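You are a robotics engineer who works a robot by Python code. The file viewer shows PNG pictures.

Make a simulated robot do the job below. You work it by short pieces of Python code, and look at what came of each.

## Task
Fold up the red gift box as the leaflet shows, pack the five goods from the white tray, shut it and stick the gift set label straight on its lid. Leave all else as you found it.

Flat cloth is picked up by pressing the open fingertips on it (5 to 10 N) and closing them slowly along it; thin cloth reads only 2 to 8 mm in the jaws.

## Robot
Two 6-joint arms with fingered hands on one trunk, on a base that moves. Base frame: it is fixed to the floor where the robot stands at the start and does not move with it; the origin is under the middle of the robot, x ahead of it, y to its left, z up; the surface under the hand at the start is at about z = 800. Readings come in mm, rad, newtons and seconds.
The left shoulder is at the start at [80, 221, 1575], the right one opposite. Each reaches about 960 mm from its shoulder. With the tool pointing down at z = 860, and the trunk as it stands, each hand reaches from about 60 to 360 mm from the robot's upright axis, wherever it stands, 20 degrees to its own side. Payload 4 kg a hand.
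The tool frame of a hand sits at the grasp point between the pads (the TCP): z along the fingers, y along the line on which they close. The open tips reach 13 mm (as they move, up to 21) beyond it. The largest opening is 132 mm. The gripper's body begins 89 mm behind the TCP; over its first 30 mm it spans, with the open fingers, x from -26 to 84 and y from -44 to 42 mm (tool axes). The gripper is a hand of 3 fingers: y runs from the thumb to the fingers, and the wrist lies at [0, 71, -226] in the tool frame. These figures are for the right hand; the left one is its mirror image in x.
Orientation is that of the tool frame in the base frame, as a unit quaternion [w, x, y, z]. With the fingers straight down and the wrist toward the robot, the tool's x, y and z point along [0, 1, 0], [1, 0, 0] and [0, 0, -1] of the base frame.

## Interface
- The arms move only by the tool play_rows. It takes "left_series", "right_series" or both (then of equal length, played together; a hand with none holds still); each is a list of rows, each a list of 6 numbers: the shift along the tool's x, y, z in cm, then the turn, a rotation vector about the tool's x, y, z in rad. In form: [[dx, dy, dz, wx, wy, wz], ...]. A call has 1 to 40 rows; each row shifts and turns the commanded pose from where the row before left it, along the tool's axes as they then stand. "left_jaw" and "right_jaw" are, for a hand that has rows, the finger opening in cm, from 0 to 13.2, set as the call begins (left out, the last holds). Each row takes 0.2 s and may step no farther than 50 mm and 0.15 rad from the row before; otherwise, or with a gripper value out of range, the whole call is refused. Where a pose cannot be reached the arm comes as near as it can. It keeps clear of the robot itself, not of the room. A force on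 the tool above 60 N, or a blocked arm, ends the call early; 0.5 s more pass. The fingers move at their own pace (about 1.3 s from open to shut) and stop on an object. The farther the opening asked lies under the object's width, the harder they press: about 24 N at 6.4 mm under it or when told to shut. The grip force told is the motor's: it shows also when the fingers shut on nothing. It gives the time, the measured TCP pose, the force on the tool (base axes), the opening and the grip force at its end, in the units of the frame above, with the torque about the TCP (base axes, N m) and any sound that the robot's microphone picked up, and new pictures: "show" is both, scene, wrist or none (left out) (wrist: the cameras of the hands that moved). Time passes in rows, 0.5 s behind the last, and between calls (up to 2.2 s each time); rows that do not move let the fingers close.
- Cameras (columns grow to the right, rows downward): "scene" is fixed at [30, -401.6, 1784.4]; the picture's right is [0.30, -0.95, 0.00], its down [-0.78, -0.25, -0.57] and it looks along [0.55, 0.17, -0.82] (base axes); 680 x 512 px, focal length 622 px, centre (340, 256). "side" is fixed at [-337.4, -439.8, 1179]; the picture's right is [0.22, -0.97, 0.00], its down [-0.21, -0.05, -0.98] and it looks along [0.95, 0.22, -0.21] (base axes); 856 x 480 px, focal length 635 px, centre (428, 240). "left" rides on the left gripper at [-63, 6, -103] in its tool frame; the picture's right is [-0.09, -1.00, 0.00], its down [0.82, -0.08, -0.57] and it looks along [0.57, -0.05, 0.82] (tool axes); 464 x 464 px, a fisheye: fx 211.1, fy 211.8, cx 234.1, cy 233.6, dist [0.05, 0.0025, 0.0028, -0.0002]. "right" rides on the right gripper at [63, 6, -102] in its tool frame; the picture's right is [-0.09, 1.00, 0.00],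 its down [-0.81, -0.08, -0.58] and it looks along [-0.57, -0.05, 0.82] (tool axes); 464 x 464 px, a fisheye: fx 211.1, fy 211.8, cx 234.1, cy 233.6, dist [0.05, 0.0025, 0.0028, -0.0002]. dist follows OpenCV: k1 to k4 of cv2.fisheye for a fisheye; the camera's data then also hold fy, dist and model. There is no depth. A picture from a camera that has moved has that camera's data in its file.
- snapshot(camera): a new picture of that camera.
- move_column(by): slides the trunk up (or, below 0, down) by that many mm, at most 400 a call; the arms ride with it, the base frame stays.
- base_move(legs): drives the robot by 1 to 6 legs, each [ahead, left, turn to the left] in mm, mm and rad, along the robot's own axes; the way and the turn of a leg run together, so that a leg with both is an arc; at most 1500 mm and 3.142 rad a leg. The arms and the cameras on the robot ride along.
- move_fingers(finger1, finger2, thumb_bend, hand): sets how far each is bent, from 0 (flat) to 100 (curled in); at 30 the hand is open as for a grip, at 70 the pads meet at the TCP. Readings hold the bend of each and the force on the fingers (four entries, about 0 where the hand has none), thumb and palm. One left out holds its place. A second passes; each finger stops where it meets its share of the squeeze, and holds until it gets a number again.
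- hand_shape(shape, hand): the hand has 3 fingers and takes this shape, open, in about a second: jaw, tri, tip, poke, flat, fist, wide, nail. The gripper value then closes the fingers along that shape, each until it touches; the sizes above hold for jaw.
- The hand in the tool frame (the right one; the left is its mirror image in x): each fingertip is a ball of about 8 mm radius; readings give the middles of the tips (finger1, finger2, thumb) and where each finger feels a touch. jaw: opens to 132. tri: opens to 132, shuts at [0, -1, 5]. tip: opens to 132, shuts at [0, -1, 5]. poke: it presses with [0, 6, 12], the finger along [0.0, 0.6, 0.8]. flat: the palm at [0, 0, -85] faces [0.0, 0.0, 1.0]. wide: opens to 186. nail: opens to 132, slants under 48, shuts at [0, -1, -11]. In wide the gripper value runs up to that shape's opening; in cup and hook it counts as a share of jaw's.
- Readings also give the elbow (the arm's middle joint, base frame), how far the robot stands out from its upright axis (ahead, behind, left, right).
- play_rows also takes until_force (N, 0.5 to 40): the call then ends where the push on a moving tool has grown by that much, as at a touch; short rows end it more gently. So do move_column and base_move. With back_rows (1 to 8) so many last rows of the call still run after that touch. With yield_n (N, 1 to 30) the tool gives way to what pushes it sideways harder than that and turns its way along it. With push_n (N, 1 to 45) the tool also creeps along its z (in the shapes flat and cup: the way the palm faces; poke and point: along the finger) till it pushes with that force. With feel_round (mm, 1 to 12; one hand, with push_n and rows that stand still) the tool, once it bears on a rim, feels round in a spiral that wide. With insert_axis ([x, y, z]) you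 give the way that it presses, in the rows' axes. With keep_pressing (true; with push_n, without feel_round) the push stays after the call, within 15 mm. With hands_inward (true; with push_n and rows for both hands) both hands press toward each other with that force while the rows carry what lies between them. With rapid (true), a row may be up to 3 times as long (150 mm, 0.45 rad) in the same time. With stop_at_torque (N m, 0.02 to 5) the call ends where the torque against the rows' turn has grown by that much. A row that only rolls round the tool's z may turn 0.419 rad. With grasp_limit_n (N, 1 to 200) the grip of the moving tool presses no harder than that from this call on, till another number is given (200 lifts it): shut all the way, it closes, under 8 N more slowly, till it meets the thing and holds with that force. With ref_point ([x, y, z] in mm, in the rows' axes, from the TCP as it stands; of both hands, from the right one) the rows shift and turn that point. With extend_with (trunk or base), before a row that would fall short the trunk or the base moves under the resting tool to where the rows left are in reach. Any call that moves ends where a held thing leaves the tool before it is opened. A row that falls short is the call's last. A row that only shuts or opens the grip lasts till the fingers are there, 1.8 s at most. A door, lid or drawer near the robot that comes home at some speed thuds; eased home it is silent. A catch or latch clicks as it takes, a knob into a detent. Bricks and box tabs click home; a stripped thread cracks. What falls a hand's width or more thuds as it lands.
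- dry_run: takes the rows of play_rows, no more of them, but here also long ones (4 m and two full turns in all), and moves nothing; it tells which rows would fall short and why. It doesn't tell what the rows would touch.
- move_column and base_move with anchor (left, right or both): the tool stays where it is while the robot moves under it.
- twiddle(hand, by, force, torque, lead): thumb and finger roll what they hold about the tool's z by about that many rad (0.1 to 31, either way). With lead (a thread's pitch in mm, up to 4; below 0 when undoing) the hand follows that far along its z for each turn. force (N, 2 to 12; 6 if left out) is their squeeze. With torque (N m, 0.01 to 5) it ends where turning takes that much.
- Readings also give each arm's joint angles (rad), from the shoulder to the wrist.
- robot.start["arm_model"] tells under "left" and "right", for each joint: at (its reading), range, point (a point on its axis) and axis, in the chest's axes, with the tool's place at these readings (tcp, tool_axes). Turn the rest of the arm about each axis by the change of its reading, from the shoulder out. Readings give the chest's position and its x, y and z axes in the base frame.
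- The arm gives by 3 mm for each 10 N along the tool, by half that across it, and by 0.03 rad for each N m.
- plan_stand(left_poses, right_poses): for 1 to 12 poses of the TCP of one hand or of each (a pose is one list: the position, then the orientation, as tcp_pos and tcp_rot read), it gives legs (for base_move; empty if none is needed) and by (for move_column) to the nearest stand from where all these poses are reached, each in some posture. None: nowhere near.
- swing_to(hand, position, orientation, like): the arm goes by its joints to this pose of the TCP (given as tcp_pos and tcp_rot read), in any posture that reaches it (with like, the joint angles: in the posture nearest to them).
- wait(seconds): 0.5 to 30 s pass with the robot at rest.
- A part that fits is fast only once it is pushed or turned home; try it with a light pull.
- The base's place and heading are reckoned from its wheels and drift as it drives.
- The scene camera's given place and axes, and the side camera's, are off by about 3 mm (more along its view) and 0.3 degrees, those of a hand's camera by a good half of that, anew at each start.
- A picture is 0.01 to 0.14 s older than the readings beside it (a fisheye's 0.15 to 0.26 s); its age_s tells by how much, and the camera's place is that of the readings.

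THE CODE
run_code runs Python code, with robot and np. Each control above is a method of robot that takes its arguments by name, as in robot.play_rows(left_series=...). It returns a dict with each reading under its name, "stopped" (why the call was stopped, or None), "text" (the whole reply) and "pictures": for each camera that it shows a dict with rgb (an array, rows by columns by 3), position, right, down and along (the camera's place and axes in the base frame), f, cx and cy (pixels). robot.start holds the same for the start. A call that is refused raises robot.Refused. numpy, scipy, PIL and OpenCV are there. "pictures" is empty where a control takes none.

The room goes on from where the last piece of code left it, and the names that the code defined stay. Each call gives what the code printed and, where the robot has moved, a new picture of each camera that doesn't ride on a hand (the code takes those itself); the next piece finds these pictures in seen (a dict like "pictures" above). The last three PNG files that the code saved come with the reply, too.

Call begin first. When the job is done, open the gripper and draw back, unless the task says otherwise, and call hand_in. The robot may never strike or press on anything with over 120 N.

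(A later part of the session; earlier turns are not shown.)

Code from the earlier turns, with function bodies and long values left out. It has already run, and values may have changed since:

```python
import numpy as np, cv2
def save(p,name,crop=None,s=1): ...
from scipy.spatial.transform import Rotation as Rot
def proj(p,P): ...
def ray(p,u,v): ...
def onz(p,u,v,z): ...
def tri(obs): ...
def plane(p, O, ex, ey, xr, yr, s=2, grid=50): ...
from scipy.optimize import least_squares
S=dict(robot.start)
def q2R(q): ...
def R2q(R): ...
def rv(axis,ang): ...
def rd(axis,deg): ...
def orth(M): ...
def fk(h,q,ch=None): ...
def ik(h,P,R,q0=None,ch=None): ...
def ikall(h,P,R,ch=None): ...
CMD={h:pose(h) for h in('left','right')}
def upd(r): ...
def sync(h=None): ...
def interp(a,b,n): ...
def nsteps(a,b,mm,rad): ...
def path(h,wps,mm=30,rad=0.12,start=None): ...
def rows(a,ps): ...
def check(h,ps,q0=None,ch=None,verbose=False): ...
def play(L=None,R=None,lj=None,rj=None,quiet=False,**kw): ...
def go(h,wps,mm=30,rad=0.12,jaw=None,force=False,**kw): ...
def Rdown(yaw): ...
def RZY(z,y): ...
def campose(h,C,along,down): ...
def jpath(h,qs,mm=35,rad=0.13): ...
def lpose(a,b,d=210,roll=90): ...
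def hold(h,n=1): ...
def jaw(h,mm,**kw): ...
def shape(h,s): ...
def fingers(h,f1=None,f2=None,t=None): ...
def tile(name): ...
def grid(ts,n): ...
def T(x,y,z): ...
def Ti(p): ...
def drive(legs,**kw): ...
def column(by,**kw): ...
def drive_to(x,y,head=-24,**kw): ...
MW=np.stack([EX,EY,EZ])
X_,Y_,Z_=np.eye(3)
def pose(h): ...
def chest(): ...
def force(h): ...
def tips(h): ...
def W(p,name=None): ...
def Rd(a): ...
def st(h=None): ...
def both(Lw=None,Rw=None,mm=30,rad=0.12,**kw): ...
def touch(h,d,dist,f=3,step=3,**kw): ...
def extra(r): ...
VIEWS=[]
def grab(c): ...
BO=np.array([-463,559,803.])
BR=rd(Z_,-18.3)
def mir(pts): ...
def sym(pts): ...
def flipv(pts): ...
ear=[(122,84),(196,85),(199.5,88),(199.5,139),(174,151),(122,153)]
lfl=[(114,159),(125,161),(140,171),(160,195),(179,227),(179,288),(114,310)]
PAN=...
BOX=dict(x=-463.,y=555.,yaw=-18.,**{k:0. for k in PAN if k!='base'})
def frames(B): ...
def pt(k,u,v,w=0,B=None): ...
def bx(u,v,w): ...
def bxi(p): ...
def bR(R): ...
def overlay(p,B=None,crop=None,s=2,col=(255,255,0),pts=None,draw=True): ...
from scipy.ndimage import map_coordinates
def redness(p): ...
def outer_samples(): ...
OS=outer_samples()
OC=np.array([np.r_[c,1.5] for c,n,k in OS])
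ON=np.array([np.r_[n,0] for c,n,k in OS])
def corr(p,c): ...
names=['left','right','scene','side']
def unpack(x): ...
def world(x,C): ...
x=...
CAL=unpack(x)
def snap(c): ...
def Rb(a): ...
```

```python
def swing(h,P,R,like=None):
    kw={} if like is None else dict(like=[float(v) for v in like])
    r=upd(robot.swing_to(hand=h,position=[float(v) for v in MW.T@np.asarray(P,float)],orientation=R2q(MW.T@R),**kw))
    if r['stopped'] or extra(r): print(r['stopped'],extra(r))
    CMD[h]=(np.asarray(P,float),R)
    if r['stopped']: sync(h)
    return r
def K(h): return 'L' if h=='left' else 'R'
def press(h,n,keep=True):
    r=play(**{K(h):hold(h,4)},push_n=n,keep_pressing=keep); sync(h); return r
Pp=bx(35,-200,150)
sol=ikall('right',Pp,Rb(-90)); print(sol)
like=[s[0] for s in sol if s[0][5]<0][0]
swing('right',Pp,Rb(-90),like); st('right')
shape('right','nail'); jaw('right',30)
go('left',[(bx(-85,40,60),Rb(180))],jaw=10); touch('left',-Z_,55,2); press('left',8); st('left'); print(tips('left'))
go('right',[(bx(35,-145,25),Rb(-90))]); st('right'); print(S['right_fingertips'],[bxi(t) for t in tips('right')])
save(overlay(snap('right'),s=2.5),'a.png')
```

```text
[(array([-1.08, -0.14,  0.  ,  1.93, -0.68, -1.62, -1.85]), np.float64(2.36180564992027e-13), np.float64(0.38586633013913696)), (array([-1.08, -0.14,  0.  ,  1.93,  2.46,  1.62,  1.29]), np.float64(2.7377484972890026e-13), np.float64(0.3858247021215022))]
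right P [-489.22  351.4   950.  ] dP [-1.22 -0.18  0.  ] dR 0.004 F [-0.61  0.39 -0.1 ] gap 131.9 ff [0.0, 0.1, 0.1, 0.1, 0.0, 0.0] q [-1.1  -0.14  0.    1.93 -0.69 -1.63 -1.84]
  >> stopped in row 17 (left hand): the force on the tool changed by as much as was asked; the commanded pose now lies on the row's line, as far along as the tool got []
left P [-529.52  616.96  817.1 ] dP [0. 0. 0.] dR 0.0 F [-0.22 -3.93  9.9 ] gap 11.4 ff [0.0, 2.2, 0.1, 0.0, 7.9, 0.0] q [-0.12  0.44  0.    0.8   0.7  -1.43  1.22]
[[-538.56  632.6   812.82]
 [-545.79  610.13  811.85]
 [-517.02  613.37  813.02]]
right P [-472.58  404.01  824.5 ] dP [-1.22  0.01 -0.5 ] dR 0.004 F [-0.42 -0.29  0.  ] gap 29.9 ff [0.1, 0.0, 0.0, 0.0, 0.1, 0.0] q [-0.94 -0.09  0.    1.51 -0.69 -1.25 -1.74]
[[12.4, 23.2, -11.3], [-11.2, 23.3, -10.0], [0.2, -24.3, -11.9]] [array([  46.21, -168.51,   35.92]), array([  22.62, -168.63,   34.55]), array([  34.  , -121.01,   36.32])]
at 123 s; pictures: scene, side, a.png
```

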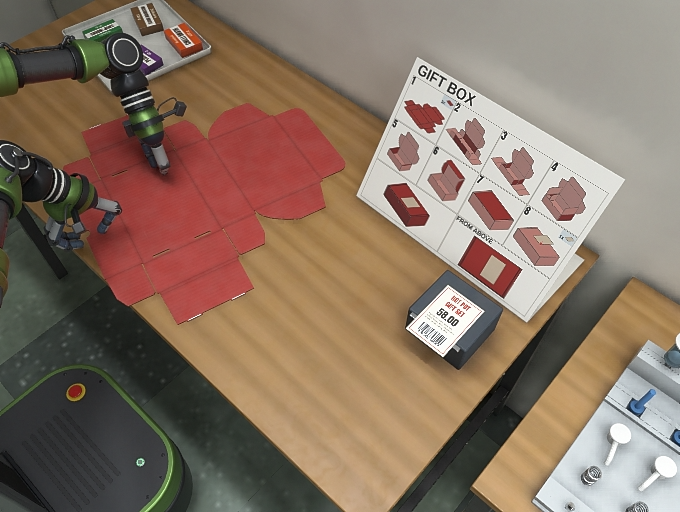

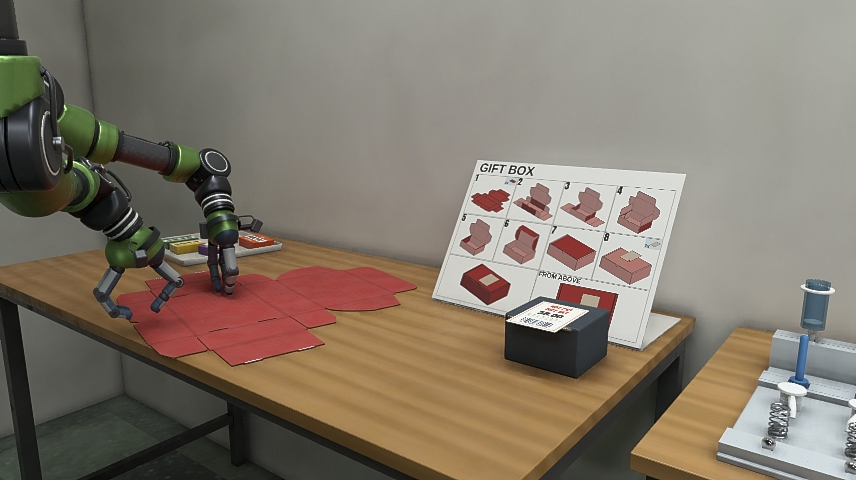

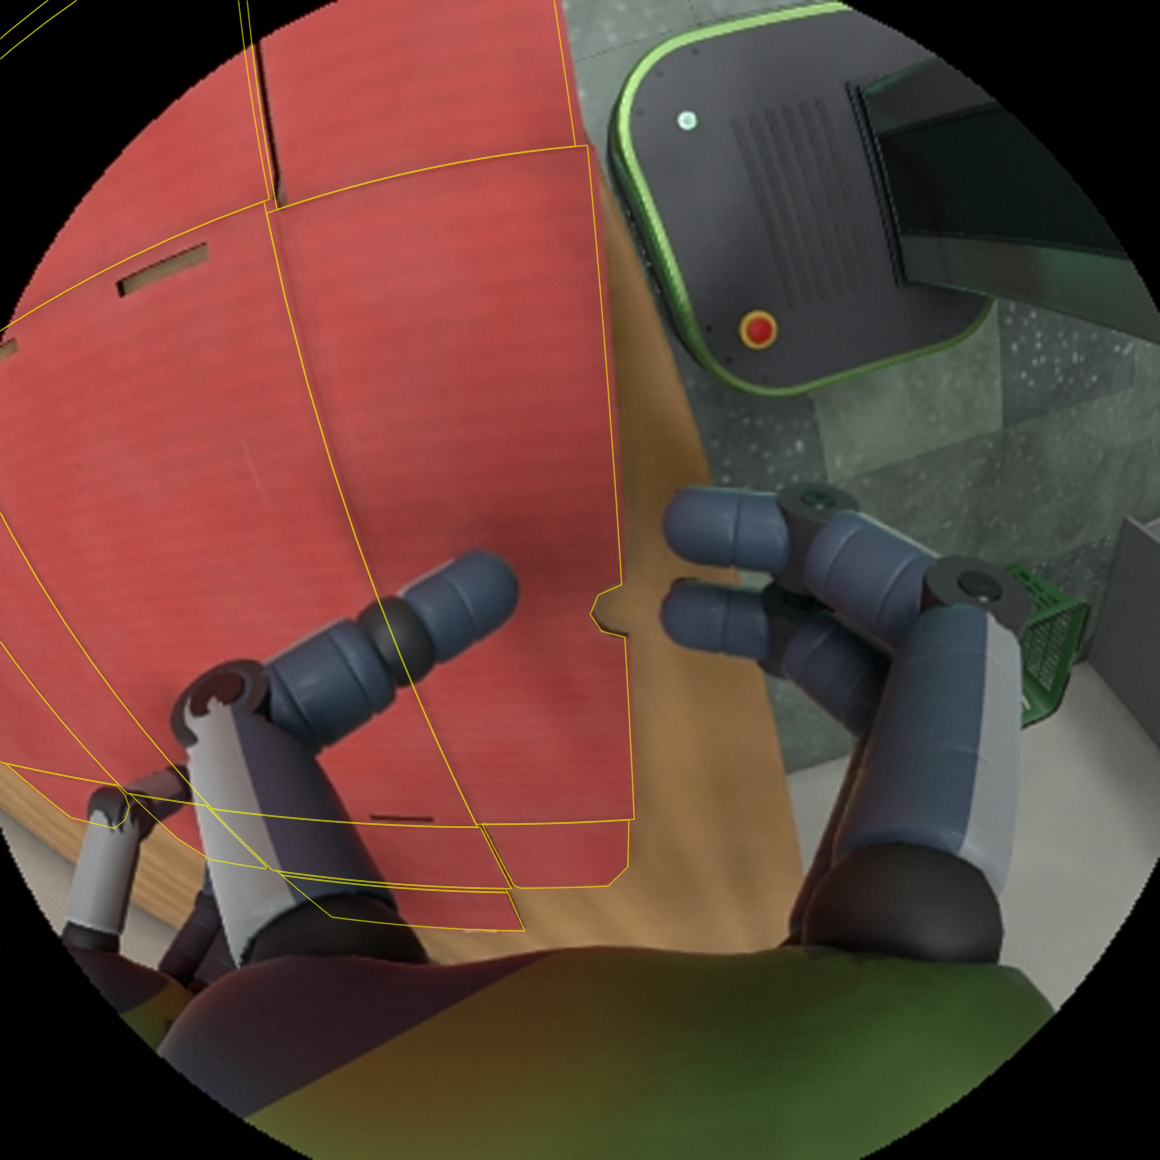

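```python
go('right',[(bx(35,-150,50),Rb(-90))])
tl=[]
def tile2(name):
    p=snap('side'); P,R=pose('right')
    im=plane(p,P,-R[:,1],-R[:,2],(-110,130),(-30,120),1.8,50)
    cv2.putText(im,name,(100,40),0,0.7,(255,255,255),2); tl.append(im)
    print(name,S['right_fingertips'],S['right_bend'],S['right_finger_gap'])
tile2('nail30')
for t in (0,20,60,80,100):
    fingers('right',t=t); tile2('t%d'%t)
save(grid(tl,3),'a.png')
```

```text
nail30 [[12.4, 23.2, -11.3], [-11.2, 23.3, -10.0], [0.2, -24.3, -11.9]] [66.0, 66.0, 48.0] 29.9
t0 [[12.4, 23.2, -11.3], [-11.2, 23.3, -10.0], [0.0, -68.2, 1.3]] [66.0, 66.0, 41.0] 77.0
t20 [[12.4, 23.2, -11.3], [-11.2, 23.3, -10.0], [-0.3, -84.4, 0.3]] [66.0, 66.0, 21.0] 94.0
t60 [[12.4, 23.2, -11.3], [-11.2, 23.3, -10.0], [0.1, -28.7, 5.3]] [66.0, 66.0, 60.0] 41.2
t80 [[12.4, 23.2, -11.3], [-11.2, 23.3, -10.0], [0.2, 6.0, -2.8]] [66.0, 66.0, 80.0] 7.9
t100 [[11.9, 24.9, -10.7], [-12.5, 25.5, -10.9], [0.3, 20.0, -15.7]] [64.0, 64.0, 92.0] 0.1
at 130 s; pictures: scene, side, a.png
```

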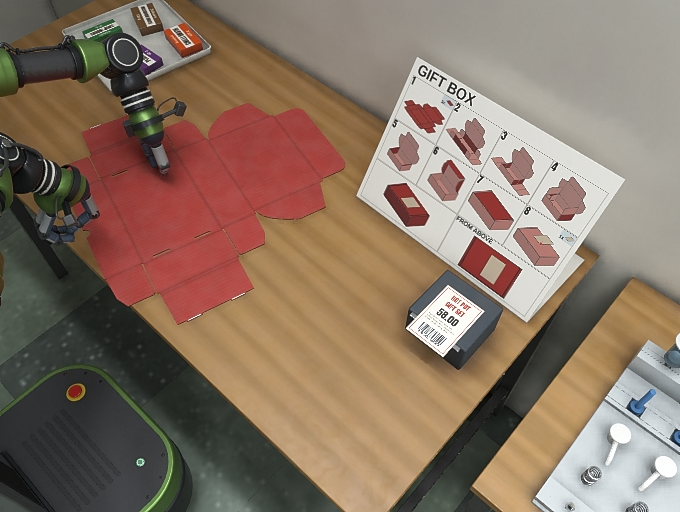

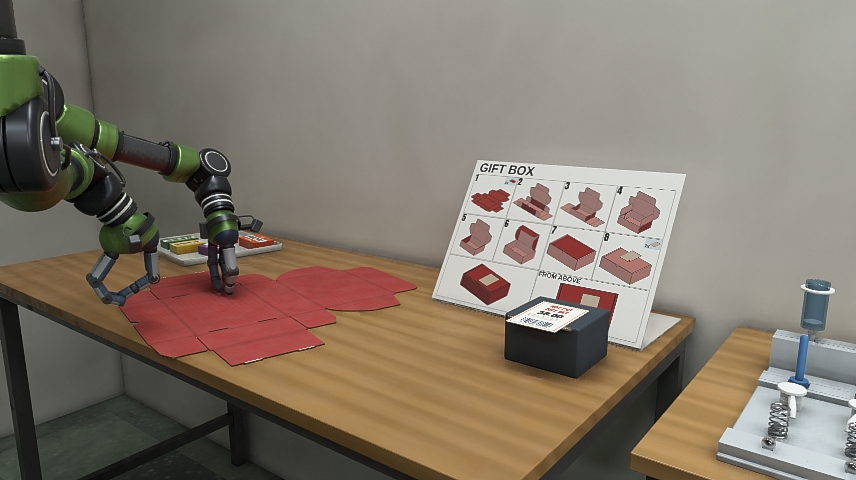

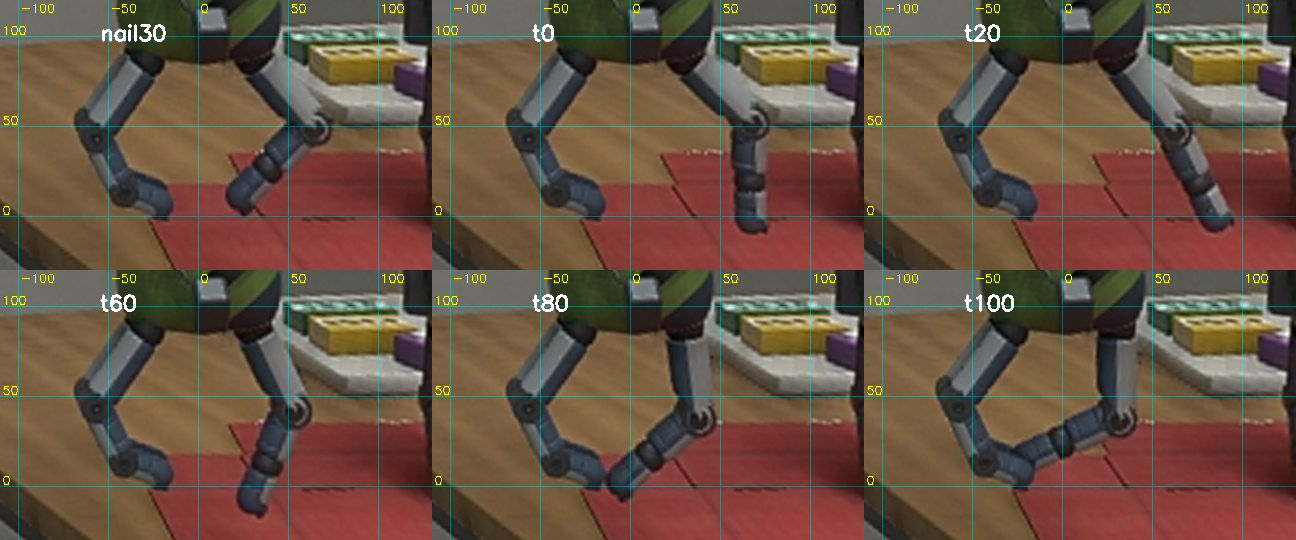

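```python
shape('right','jaw'); shape('right','nail'); jaw('right',42)
def at(R,tip_tool,target): return (np.asarray(target,float)-R@np.asarray(tip_tool,float),R)
def ftip(h): return np.array(S[h+'_fingertips'])[:2].mean(0)
def ttip(h): return np.array(S[h+'_fingertips'])[2]
def btips(h): return np.array([bxi(t) for t in tips(h)])
Rs=bR(rd(X_,7)@Rd(-90))
go('right',[at(Rs,ftip('right'),bx(35,-172,22))]); print(btips('right'))
touch('right',-Z_,18,2,2); st('right'); print(btips('right'))
press('right',3,False); st('right'); print(btips('right'))
U_,V_=bR(X_),bR(Y_)
for i in range(4):
    P,R=CMD['right']
    play(R=path('right',[(P+V_*4,R)],1.5),push_n=3); print(btips('right')[:2].mean(0),rd(Z_,-BOX['yaw'])@force('right'),S['right_finger forces'],force('left'))
save(overlay(snap('right'),s=2.5),'a.png'); save(snap('side'),'b.png',(70,250,230,370),7)
```

```text
[[  48.12 -172.17   21.88]
 [  24.41 -172.35   20.2 ]
 [  36.66 -113.56   28.77]]
  >> stopped in row 9 (right hand): the force on the tool changed by as much as was asked; the commanded pose now lies on the row's line, as far along as the tool got []
right P [-470.22  406.82  801.1 ] dP [0. 0. 0.] dR 0.0 F [-0.71 -0.86  1.2 ] gap 41.5 ff [1.2, 0.3, 0.0, 0.0, 0.1, 0.1] q [-1.01 -0.07  0.    1.4  -0.85 -1.21 -1.56]
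[[  46.86 -172.08    9.32]
 [  23.15 -172.34    8.36]
 [  35.41 -113.46   16.12]]
right P [-470.86  406.53  800.6 ] dP [0. 0. 0.] dR 0.0 F [-1.09 -0.26  1.8 ] gap 41.7 ff [1.2, 1.0, 0.0, 0.0, 0.0, 0.1] q [-1.01 -0.07  0.    1.4  -0.85 -1.21 -1.56]
[[  47.24 -171.31    7.9 ]
 [  22.64 -172.8     7.92]
 [  34.89 -113.9    15.56]]
[  35.25 -169.46    8.96] [ 0.62 -0.25  2.6 ] [1.1, 1.5, 0.1, 0.1, 0.0, 0.1] [-1.25  0.1   8.5 ]
[  35.37 -163.89    6.84] [ 0.19 -0.37  1.4 ] [0.4, 1.8, 0.0, 0.1, 0.0, 0.0] [-1.85  0.71  9.  ]
[  35.58 -161.56    8.24] [ 0.44 -2.15  4.9 ] [2.6, 2.3, 0.1, 0.0, 0.0, 0.0] [-2.6   0.92  8.3 ]
[  35.75 -159.93    9.09] [ 1.19 -6.16  4.2 ] [4.1, 3.8, 0.0, 0.0, 0.0, 0.0] [-1.71  1.87  7.5 ]
at 144 s; pictures: scene, side, a.png, b.png
```

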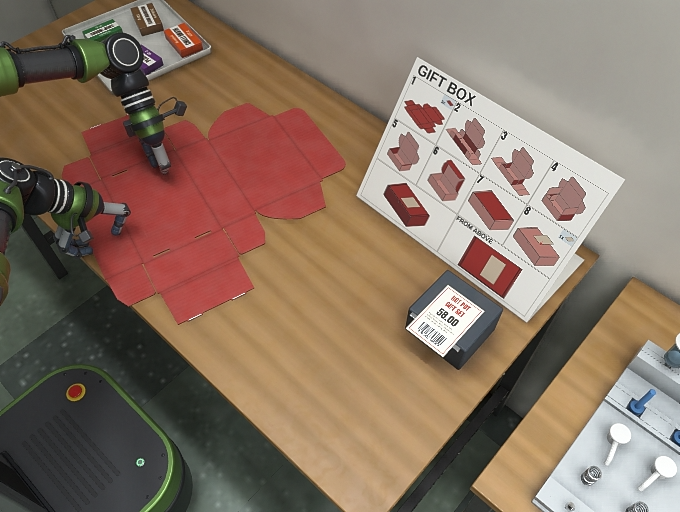

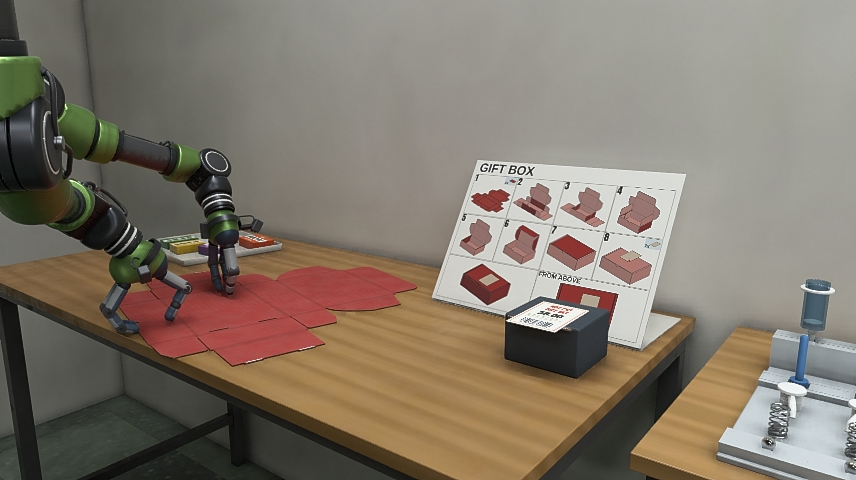

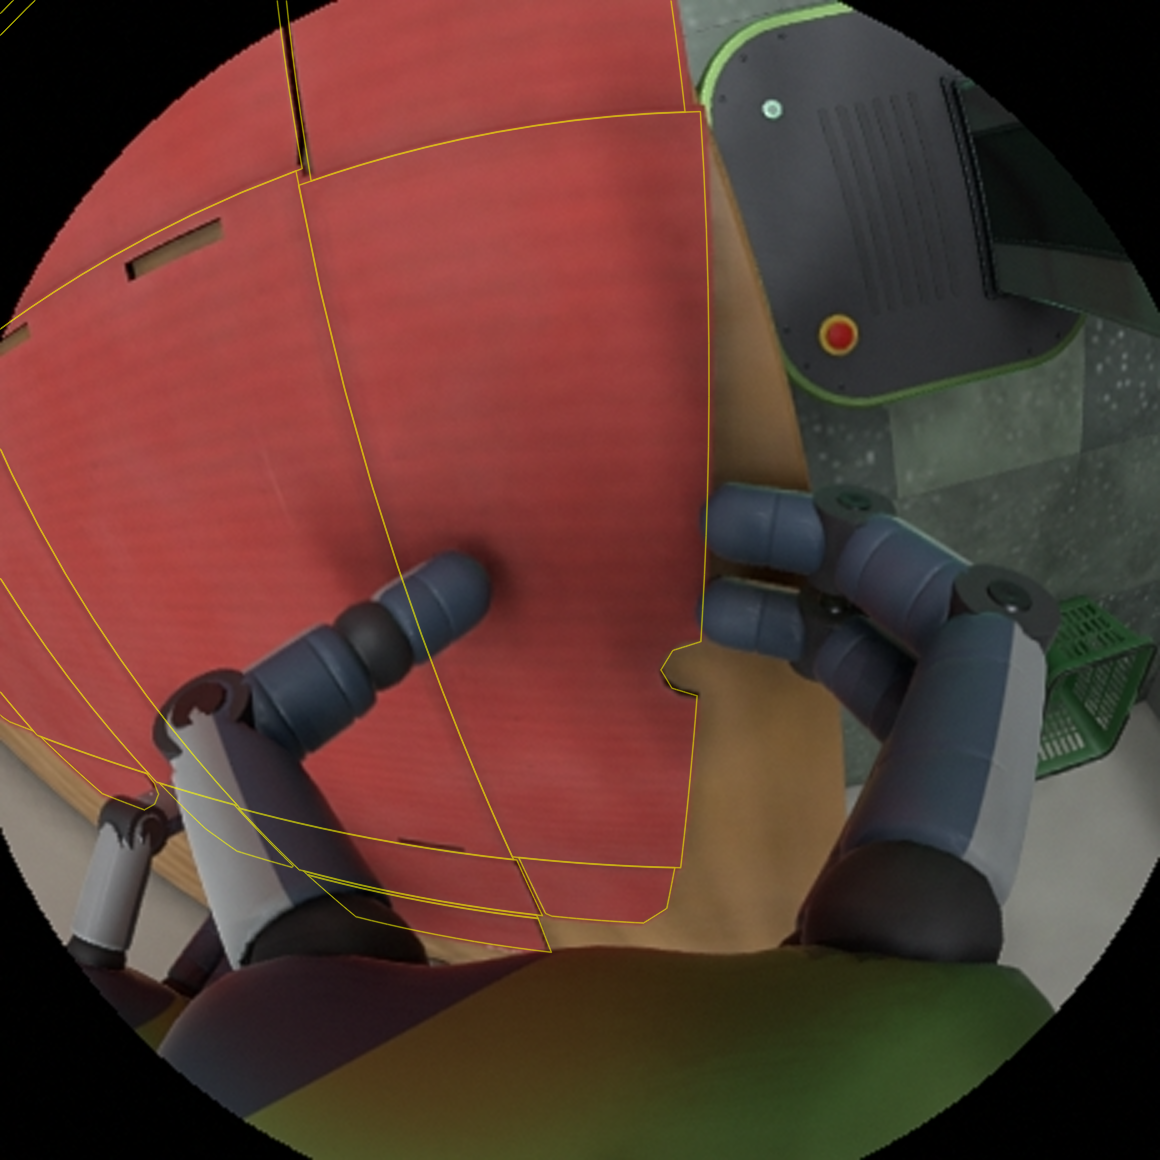

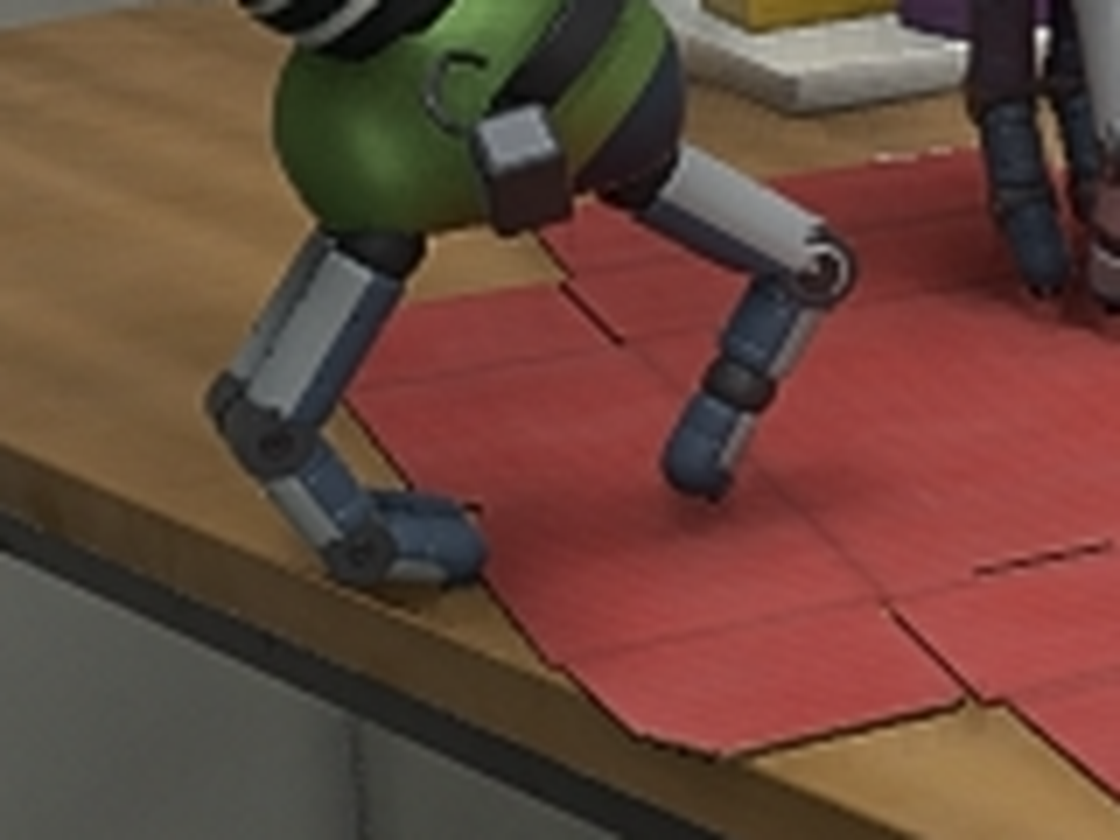

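```python
def bF(h): return rd(Z_,-BOX['yaw'])@force(h)
sync('right'); P0,R0=CMD['right']
e0=bx(35,-155.5,1.5); hg=bx(35,-81,1.5)
for a0,a1 in[(0,8),(8,20)]:
    ps=[(P0+rd(-U_,a)@(e0-hg)-(e0-hg),R0) for a in np.linspace(a0,a1,6)[1:]]
    play(R=ps); print(btips('right')[:2].mean(0),bF('right'),S['right_finger forces'],force('left'))
save(overlay(snap('right'),s=2.5),'a.png'); save(snap('side'),'b.png',(70,250,230,370),7)
```

```text
[  34.41 -154.66   15.53] [ 0.23  0.34 -0.2 ] [0.0, 0.1, 0.0, 0.0, 0.1, 0.0] [0.96 1.52 7.9 ]
[  34.69 -151.48   31.98] [-0.22 -0.2  -0.1 ] [0.1, 0.0, 0.0, 0.1, 0.0, 0.0] [1.44 3.16 7.3 ]
at 147 s; pictures: scene, side, a.png, b.png
```

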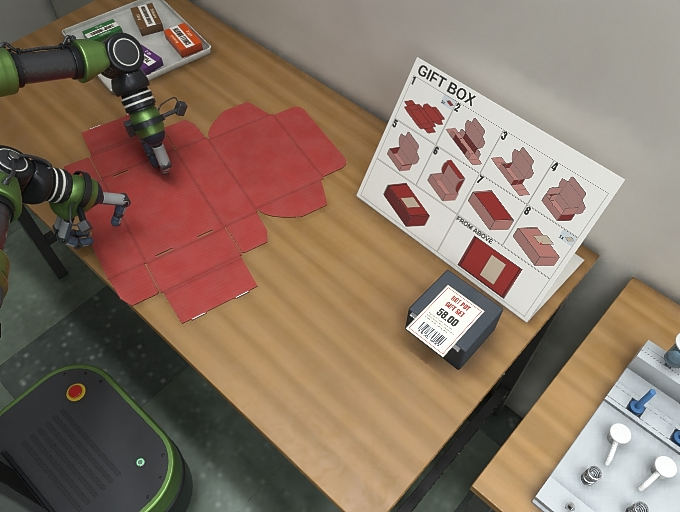

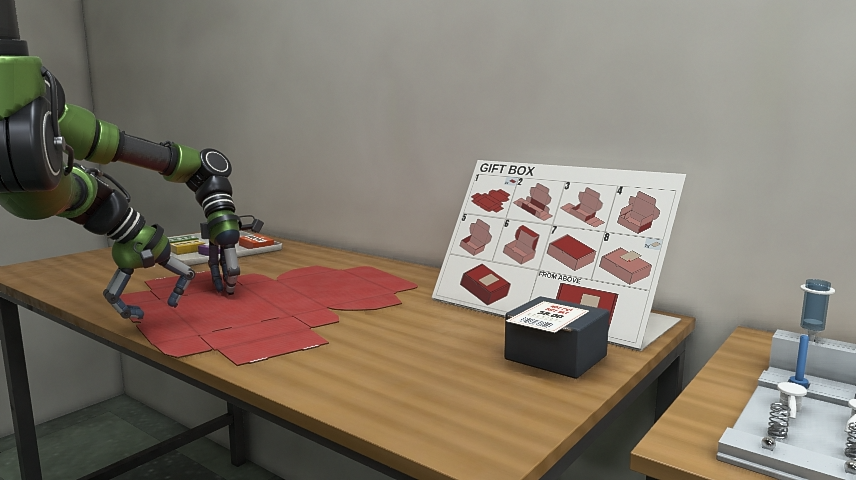

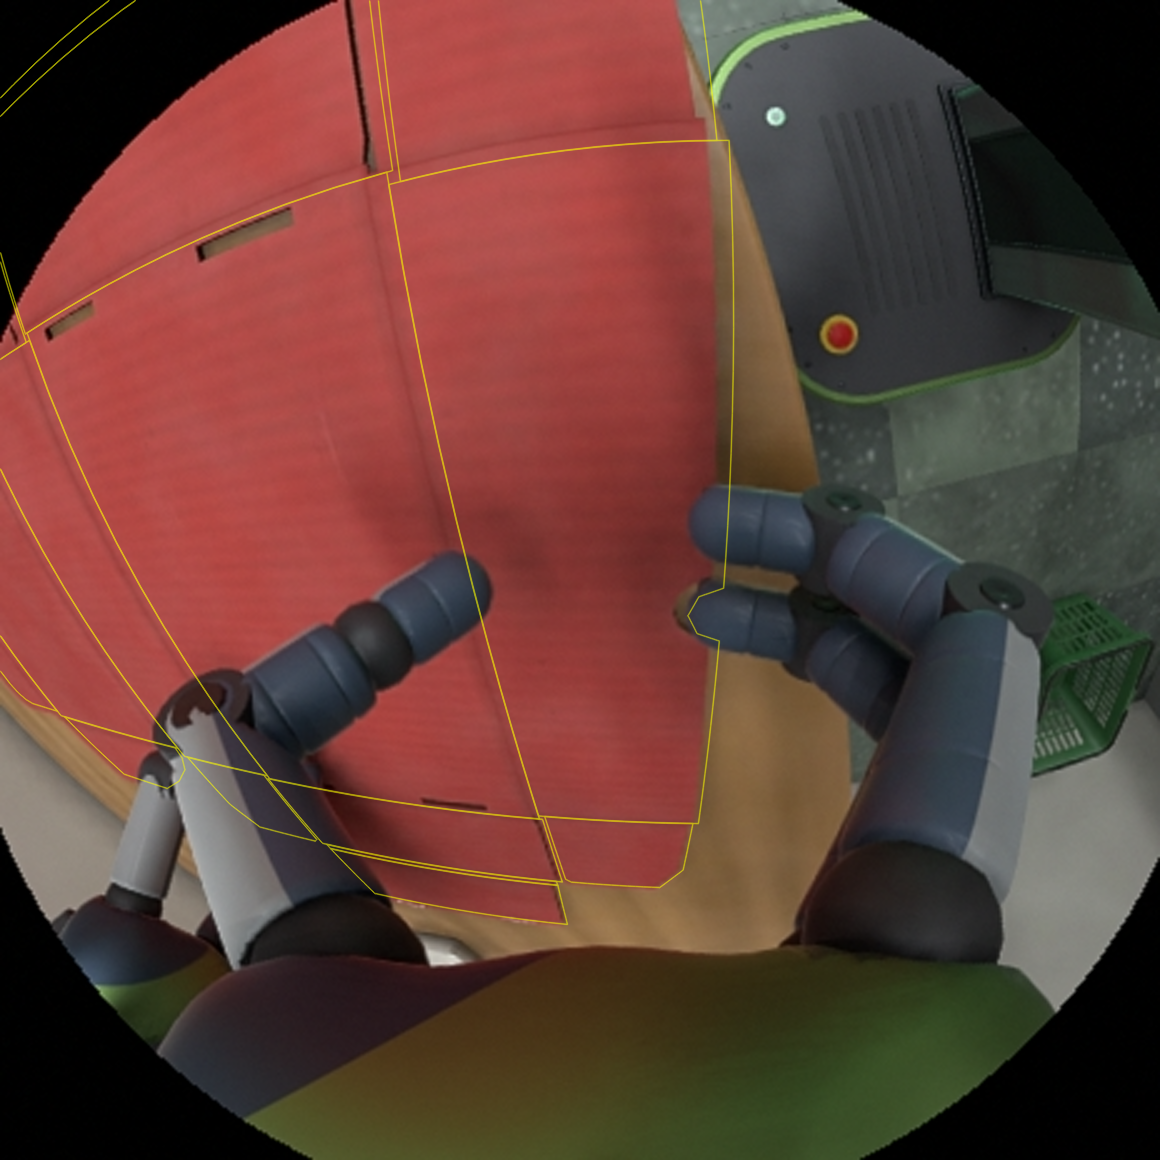

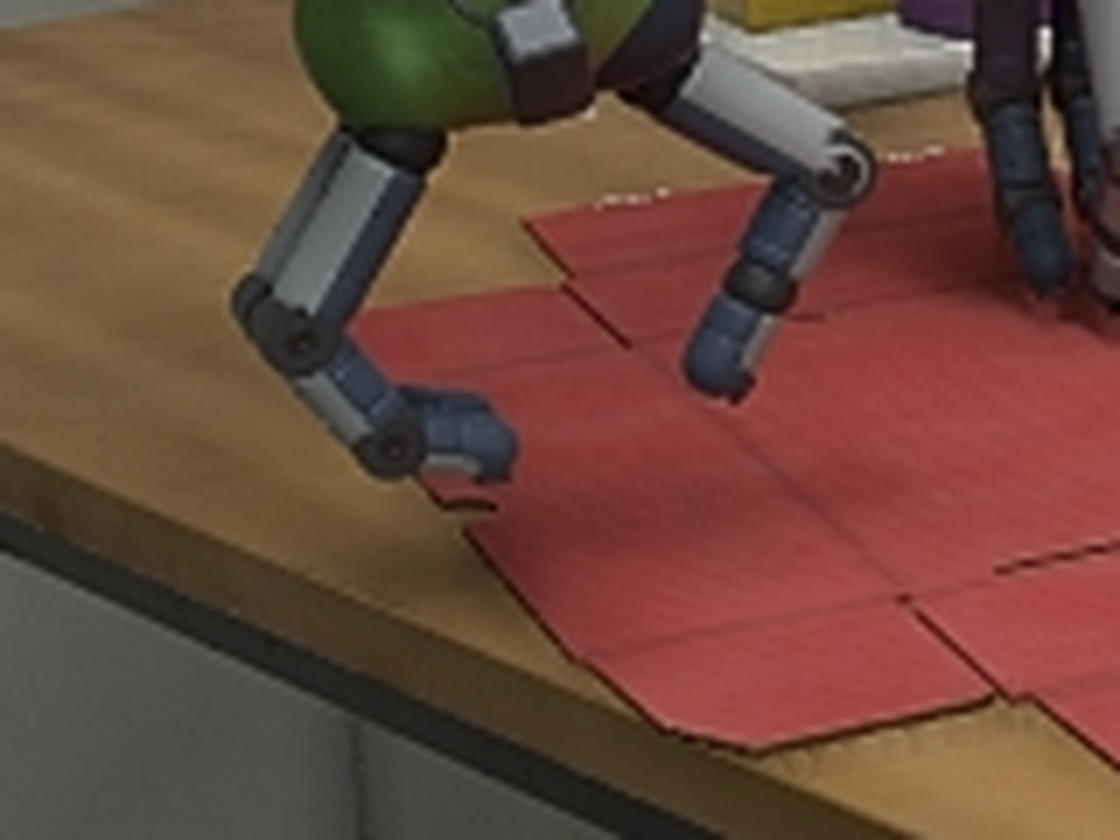

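```python
sync()
both([(CMD['left'][0]+[0,0,40],None),(bx(-260,60,120),Rb(180))],[(CMD['right'][0]+[0,0,40],None),(bx(150,-200,150),Rb(-90))])
shape('right','jaw')
sol=ikall('right',bx(250,40,120),Rb(0)); like=[s[0] for s in sol if s[0][5]<0][0]
swing('right',bx(250,40,120),Rb(0),like); st()
# edge samples for the general fit
ES=[]
for k in PAN:
    o=np.array(PAN[k][3],float)
    for i in range(len(o)):
        a,b=o[i],o[(i+1)%len(o)]; L=np.linalg.norm(b-a)
        if L<18: continue
        n=np.array([b[1]-a[1],a[0]-b[0]])/L
        if cv2.pointPolygonTest(o.astype(np.float32),tuple((a+b)/2+n),False)>0: n=-n
        for f in np.arange(5,L-4,7)/L: ES.append((k,np.r_[a+(b-a)*f,0],np.r_[n,0]))
EK=np.array([e[0] for e in ES]); EP=np.array([e[1] for e in ES]); EN=np.array([e[2] for e in ES])
def wpts(B,Q,keys=EK):
    F=frames(B); out=np.zeros_like(Q)
    for k in PAN:
        m=keys==k; out[m]=Q[m]@F[k][0].T+F[k][1]
    return out
def hidden(B,C,Pw,keys,eps=4):
    # is the point hidden from C by another panel
    F=frames(B); hid=np.zeros(len(Pw),bool)
    from matplotlib.path import Path
    for k in PAN:
        R,t=F[k]; c=R.T@(C-t); q=(Pw-t)@R; s=c[2]/(c[2]-q[:,2]+1e-9)
        x=c[:2]+s[:,None]*(q[:,:2]-c[:2]); d=np.linalg.norm(q-c,axis=1)
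        hid|=(s>0)&((1-s)*d>eps)&(keys!=k)&inpoly(PAN[k][3],x)
    return hid
def inpoly(poly,x):
    poly=np.array(poly,float); ins=np.zeros(len(x),bool)
    for i in range(len(poly)):
        a,b=poly[i],poly[(i+1)%len(poly)]
        if a[1]==b[1]: continue
        ins^=((a[1]>x[:,1])!=(b[1]>x[:,1]))&(x[:,0]<a[0]+(x[:,1]-a[1])*(b[0]-a[0])/(b[1]-a[1]))
    return ins
def hits(B,C,Pw,keys,near_only=False,eps=4):
    F=frames(B); hid=np.zeros(len(Pw),bool)
    for k in PAN:
        R,t=F[k]; c=R.T@(C-t); q=(Pw-t)@R; s=c[2]/(c[2]-q[:,2]+1e-9)
        x=c[:2]+s[:,None]*(q[:,:2]-c[:2]); d=np.linalg.norm(q-c,axis=1)
        m=(s>0)&inpoly(PAN[k][3],x)
        if near_only: m&=((1-s)*d>eps)&(keys!=k)
        hid|=m
    return hid
def fit(views,keys,rngs=(10,6,3,2),B=None,manual=(),inner=False,verbose=True):
    B=dict(B or BOX); x0=np.array([B.get(k,0.) for k in keys]); x=x0.copy()
    mk=lambda x:{**B,**dict(zip(keys,x))}
    for rng in rngs:
        Bc=mk(x); Pw=wpts(Bc,EP); Po=wpts(Bc,EP+EN); Pt=wpts(Bc,EP+np.cross(Z_,EN)); Pz=wpts(Bc,EP+Z_)-Pw; grp=[]
        for v in views:
            rn=redness(v); img=v['rgb'].astype(float); C=v['position']
            uv=proj(v,Pw); tg=proj(v,Pt)-uv; nn=np.stack([-tg[:,1],tg[:,0]],1); nn/=np.linalg.norm(nn,axis=1)[:,None]+1e-9
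            nn*=np.sign(((proj(v,Po)-uv)*nn).sum(1))[:,None]
            sg=np.sign(((proj(v,Pw+Pz)-uv)*nn).sum(1)); Q=EP+1.5*sg[:,None]*Z_; Q=np.nan_to_num(Q); Pq=wpts(Bc,Q); uv=proj(v,Pq)
            vd=Pq-C; n3=np.cross(vd,Pt-Pw); n3/=np.linalg.norm(n3,axis=1)[:,None]; n3*=np.sign(((proj(v,Pq+n3)-uv)*nn).sum(1))[:,None]
            sil=~hits(Bc,C,Pq+2.5*n3,EK)&~hits(Bc,C,Pq+7*n3,EK)
            ok=np.isfinite(uv).all(1)&(uv.min(1)>rng+4)&(uv[:,0]<rn.shape[1]-rng-5)&(uv[:,1]<rn.shape[0]-rng-5)
            if v.get('model')=='fisheye': ok&=np.hypot(uv[:,0]-v['cx'],uv[:,1]-v['cy'])<245
            ii=[];ee=[]; ds=np.arange(-rng-2,rng+2.01,0.25)
            for i in np.where(ok&sil)[0]:
                l=uv[i]+ds[:,None]*nn[i]; r=map_coordinates(rn,[l[:,1],l[:,0]],order=1)
                j=np.where((r[:-1]>0.2)&(r[1:]<=0.2))[0]; j=[a for a in j if 7<a<len(ds)-9 and r[a-7]>0.24 and r[a+8]<0.17]
                if not j: continue
                j=min(j,key=lambda a:abs(ds[a])); px=img[int(l[j+8,1]),int(l[j+8,0])]
                if px[2]>px[0]*1.02 or px[1]>px[0]*1.1 or px.sum()<150: continue  # robot in front
                ii.append(i); ee.append(l[j]+nn[i]*0.25*(r[j]-0.2)/(r[j]-r[j+1]))
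            ii=np.array(ii,int)
            if len(ii): grp.append((v,ii,np.array(ee),nn[ii],Q[ii]))
        def res(x):
            Bc=mk(x); r=[((proj(v,wpts(Bc,Q,EK[ii]))-e)*nn).sum(1) for v,ii,e,nn,Q in grp]
            r+=[5*(proj(v,pt(k,u,w,0,Bc))-np.array(px)) for v,k,u,w,px in manual]
            return np.concatenate(r+[(x-x0)*0.03])
        s=least_squares(res,x,loss='cauchy',f_scale=max(0.7,rng/3)); x=s.x
    sd_=np.sqrt(np.diag(np.linalg.inv(s.jac.T@s.jac)))
    if verbose: print('fit',{k:(round(a,1),round(b,1)) for k,a,b in zip(keys,map(float,x),map(float,sd_))},'n',[len(g[1]) for g in grp],'med',round(np.median(np.abs(s.fun)),2))
    return mk(x)
def look(*cams): return {c:snap(c) for c in (cams or('scene','side','left','right'))}
V=look(); BOX=fit(V.values(),['x','y','yaw'])
save(overlay(V['scene'],crop='auto'),'a.png')
```

```text
left P [-688.66  688.96  916.  ] dP [ 1.88  0.34 -4.  ] dR 0.01 F [-0.35  0.28  0.1 ] gap 10.7 ff [0.1, 0.0, 0.1, 0.1, 0.0, 0.0] q [ 0.16  0.61  0.    0.82  0.61 -1.76  1.12]
right P [-210.33  516.18  920.1 ] dP [0.15 0.87 0.1 ] dR 0.005 F [0.05 0.13 1.2 ] gap 131.6 ff [0.1, 0.1, 0.0, 0.0, 0.0, 0.1] q [ 0.21 -0.05  0.    1.75  0.7  -1.61  1.73]
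fit {'x': (-458.8, 0.2), 'y': (555.6, 0.2), 'yaw': (-16.7, 0.0)} n [235, 147, 107, 115] med 0.33
crop (42, 81, 365, 342) 4.0
at 156 s; pictures: scene, side, a.png
```

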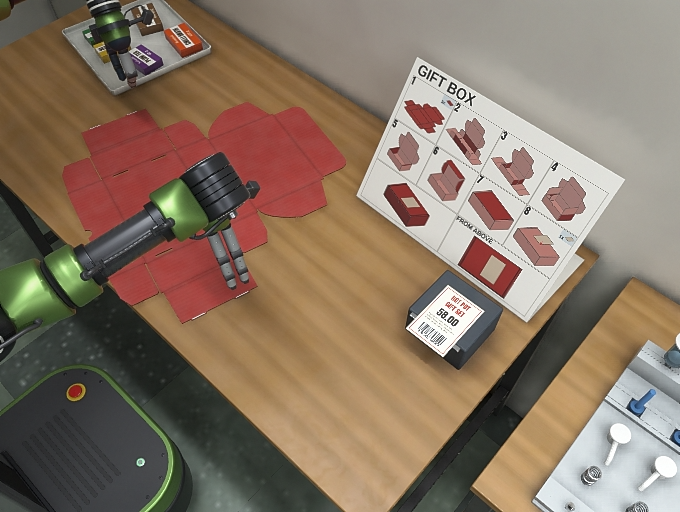

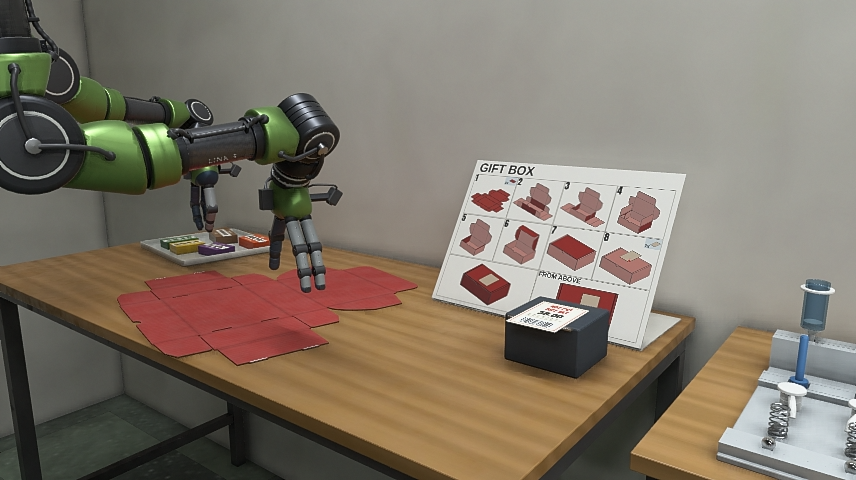

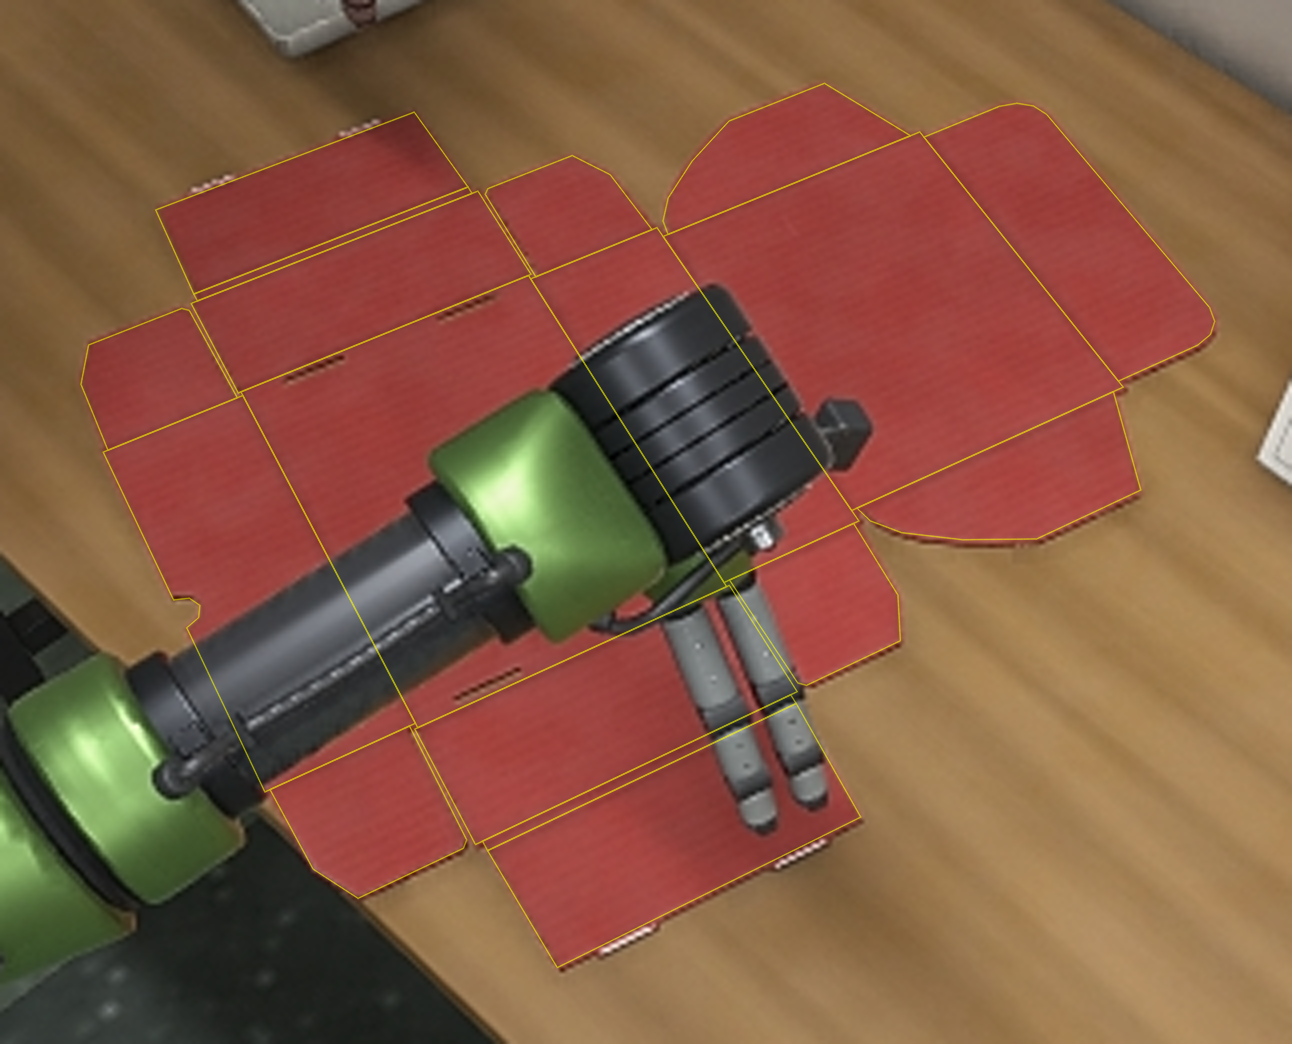

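```python
both([(bx(-247,104,40),Rb(180))],[(bx(247,104,40),Rb(0))],lj=12,rj=12)
play(L=hold('left',4),R=hold('right',4))
for h in('left','right'): touch(h,-Z_,35,2)
play(L=hold('left',3),R=hold('right',3),push_n=3); sync(); st(); print(btips('left'),btips('right'))
B0=dict(BOX); B1=dict(BOX,x=-450,y=490,yaw=0)
Lp=[];Rp=[]
zl,zr=CMD['left'][0][2],CMD['right'][0][2]
for f in np.linspace(0,1,31)[1:]:
    BOX={k:B0[k]+(B1[k]-B0[k])*f for k in B0}; vv=104-7*min(1,f*8)
    Lp.append((bx(-247,vv,zl-800),Rb(180))); Rp.append((bx(247,vv,zr-800),Rb(0)))
print(check('left',Lp),check('right',Rp))
play(L=Lp,R=Rp,push_n=3); sync(); st()
both([(CMD['left'][0]+[0,8,30],None),(bx(-260,60,120),Rb(180))],[(CMD['right'][0]+[0,8,30],None),(bx(260,60,120),Rb(0))])
V=look(); BOX=fit(V.values(),['x','y','yaw'],(16,10,6,3,2))
save(overlay(V['scene'],crop='auto'),'a.png')
```

```text
Traceback (most recent call last):
  File "code30", line 2, in <module>
    both([(bx(-247,104,40),Rb(180))],[(bx(247,104,40),Rb(0))],lj=12,rj=12)
    ~~~~^^^^^^^^^^^^^^^^^^^^^^^^^^^^^^^^^^^^^^^^^^^^^^^^^^^^^^^^^^^^^^^^^^
  File "code18", line 28, in both
    if c['err']>3 or c['jump']>0.8: raise RuntimeError((h,'bad path',c))
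                                    ^^^^^^^^^^^^^^^^^^^^^^^^^^^^^^^^^^^^
RuntimeError: ('left', 'bad path', {'err': np.float64(28.9), 'margin': np.float64(0.18), 'jump': np.float64(0.39), 'q': array([ 0.11,  0.82,  0.  ,  0.21,  0.65, -1.3 ,  0.9 ])})
at 156 s; pictures: none, as the robot has not moved
```

```python
column(-60)
both([(bx(-247,104,40),Rb(180))],[(bx(247,104,40),Rb(0))],lj=12,rj=12)
play(L=hold('left',4),R=hold('right',4))
for h in('left','right'): touch(h,-Z_,35,2)
play(L=hold('left',3),R=hold('right',3),push_n=3); sync(); st(); print(btips('left'),btips('right'))
B0=dict(BOX); B1=dict(BOX,x=-450,y=490,yaw=0)
Lp=[];Rp=[]
zl,zr=CMD['left'][0][2],CMD['right'][0][2]
for f in np.linspace(0,1,31)[1:]:
    BOX={k:B0[k]+(B1[k]-B0[k])*f for k in B0}; vv=104-7*min(1,f*8)
    Lp.append((bx(-247,vv,zl-800),Rb(180))); Rp.append((bx(247,vv,zr-800),Rb(0)))
print(check('left',Lp),check('right',Rp))
play(L=Lp,R=Rp,push_n=3); sync(); st()
both([(CMD['left'][0]+[0,8,30],None),(bx(-260,60,120),Rb(180))],[(CMD['right'][0]+[0,8,30],None),(bx(260,60,120),Rb(0))])
V=look(); BOX=fit(V.values(),['x','y','yaw'],(16,10,6,3,2))
save(overlay(V['scene'],crop='auto'),'a.png')
```

```text
None [] [232.7, 378.7, 1453.7]
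Traceback (most recent call last):
  File "code31", line 3, in <module>
    both([(bx(-247,104,40),Rb(180))],[(bx(247,104,40),Rb(0))],lj=12,rj=12)
    ~~~~^^^^^^^^^^^^^^^^^^^^^^^^^^^^^^^^^^^^^^^^^^^^^^^^^^^^^^^^^^^^^^^^^^
  File "code18", line 28, in both
    if c['err']>3 or c['jump']>0.8: raise RuntimeError((h,'bad path',c))
                                    ^^^^^^^^^^^^^^^^^^^^^^^^^^^^^^^^^^^^
RuntimeError: ('left', 'bad path', {'err': np.float64(4.8), 'margin': np.float64(0.18), 'jump': np.float64(0.36), 'q': array([ 0.12,  0.91,  0.  ,  0.21,  0.63, -1.45,  0.97])})
at 157 s; pictures: scene, side
```

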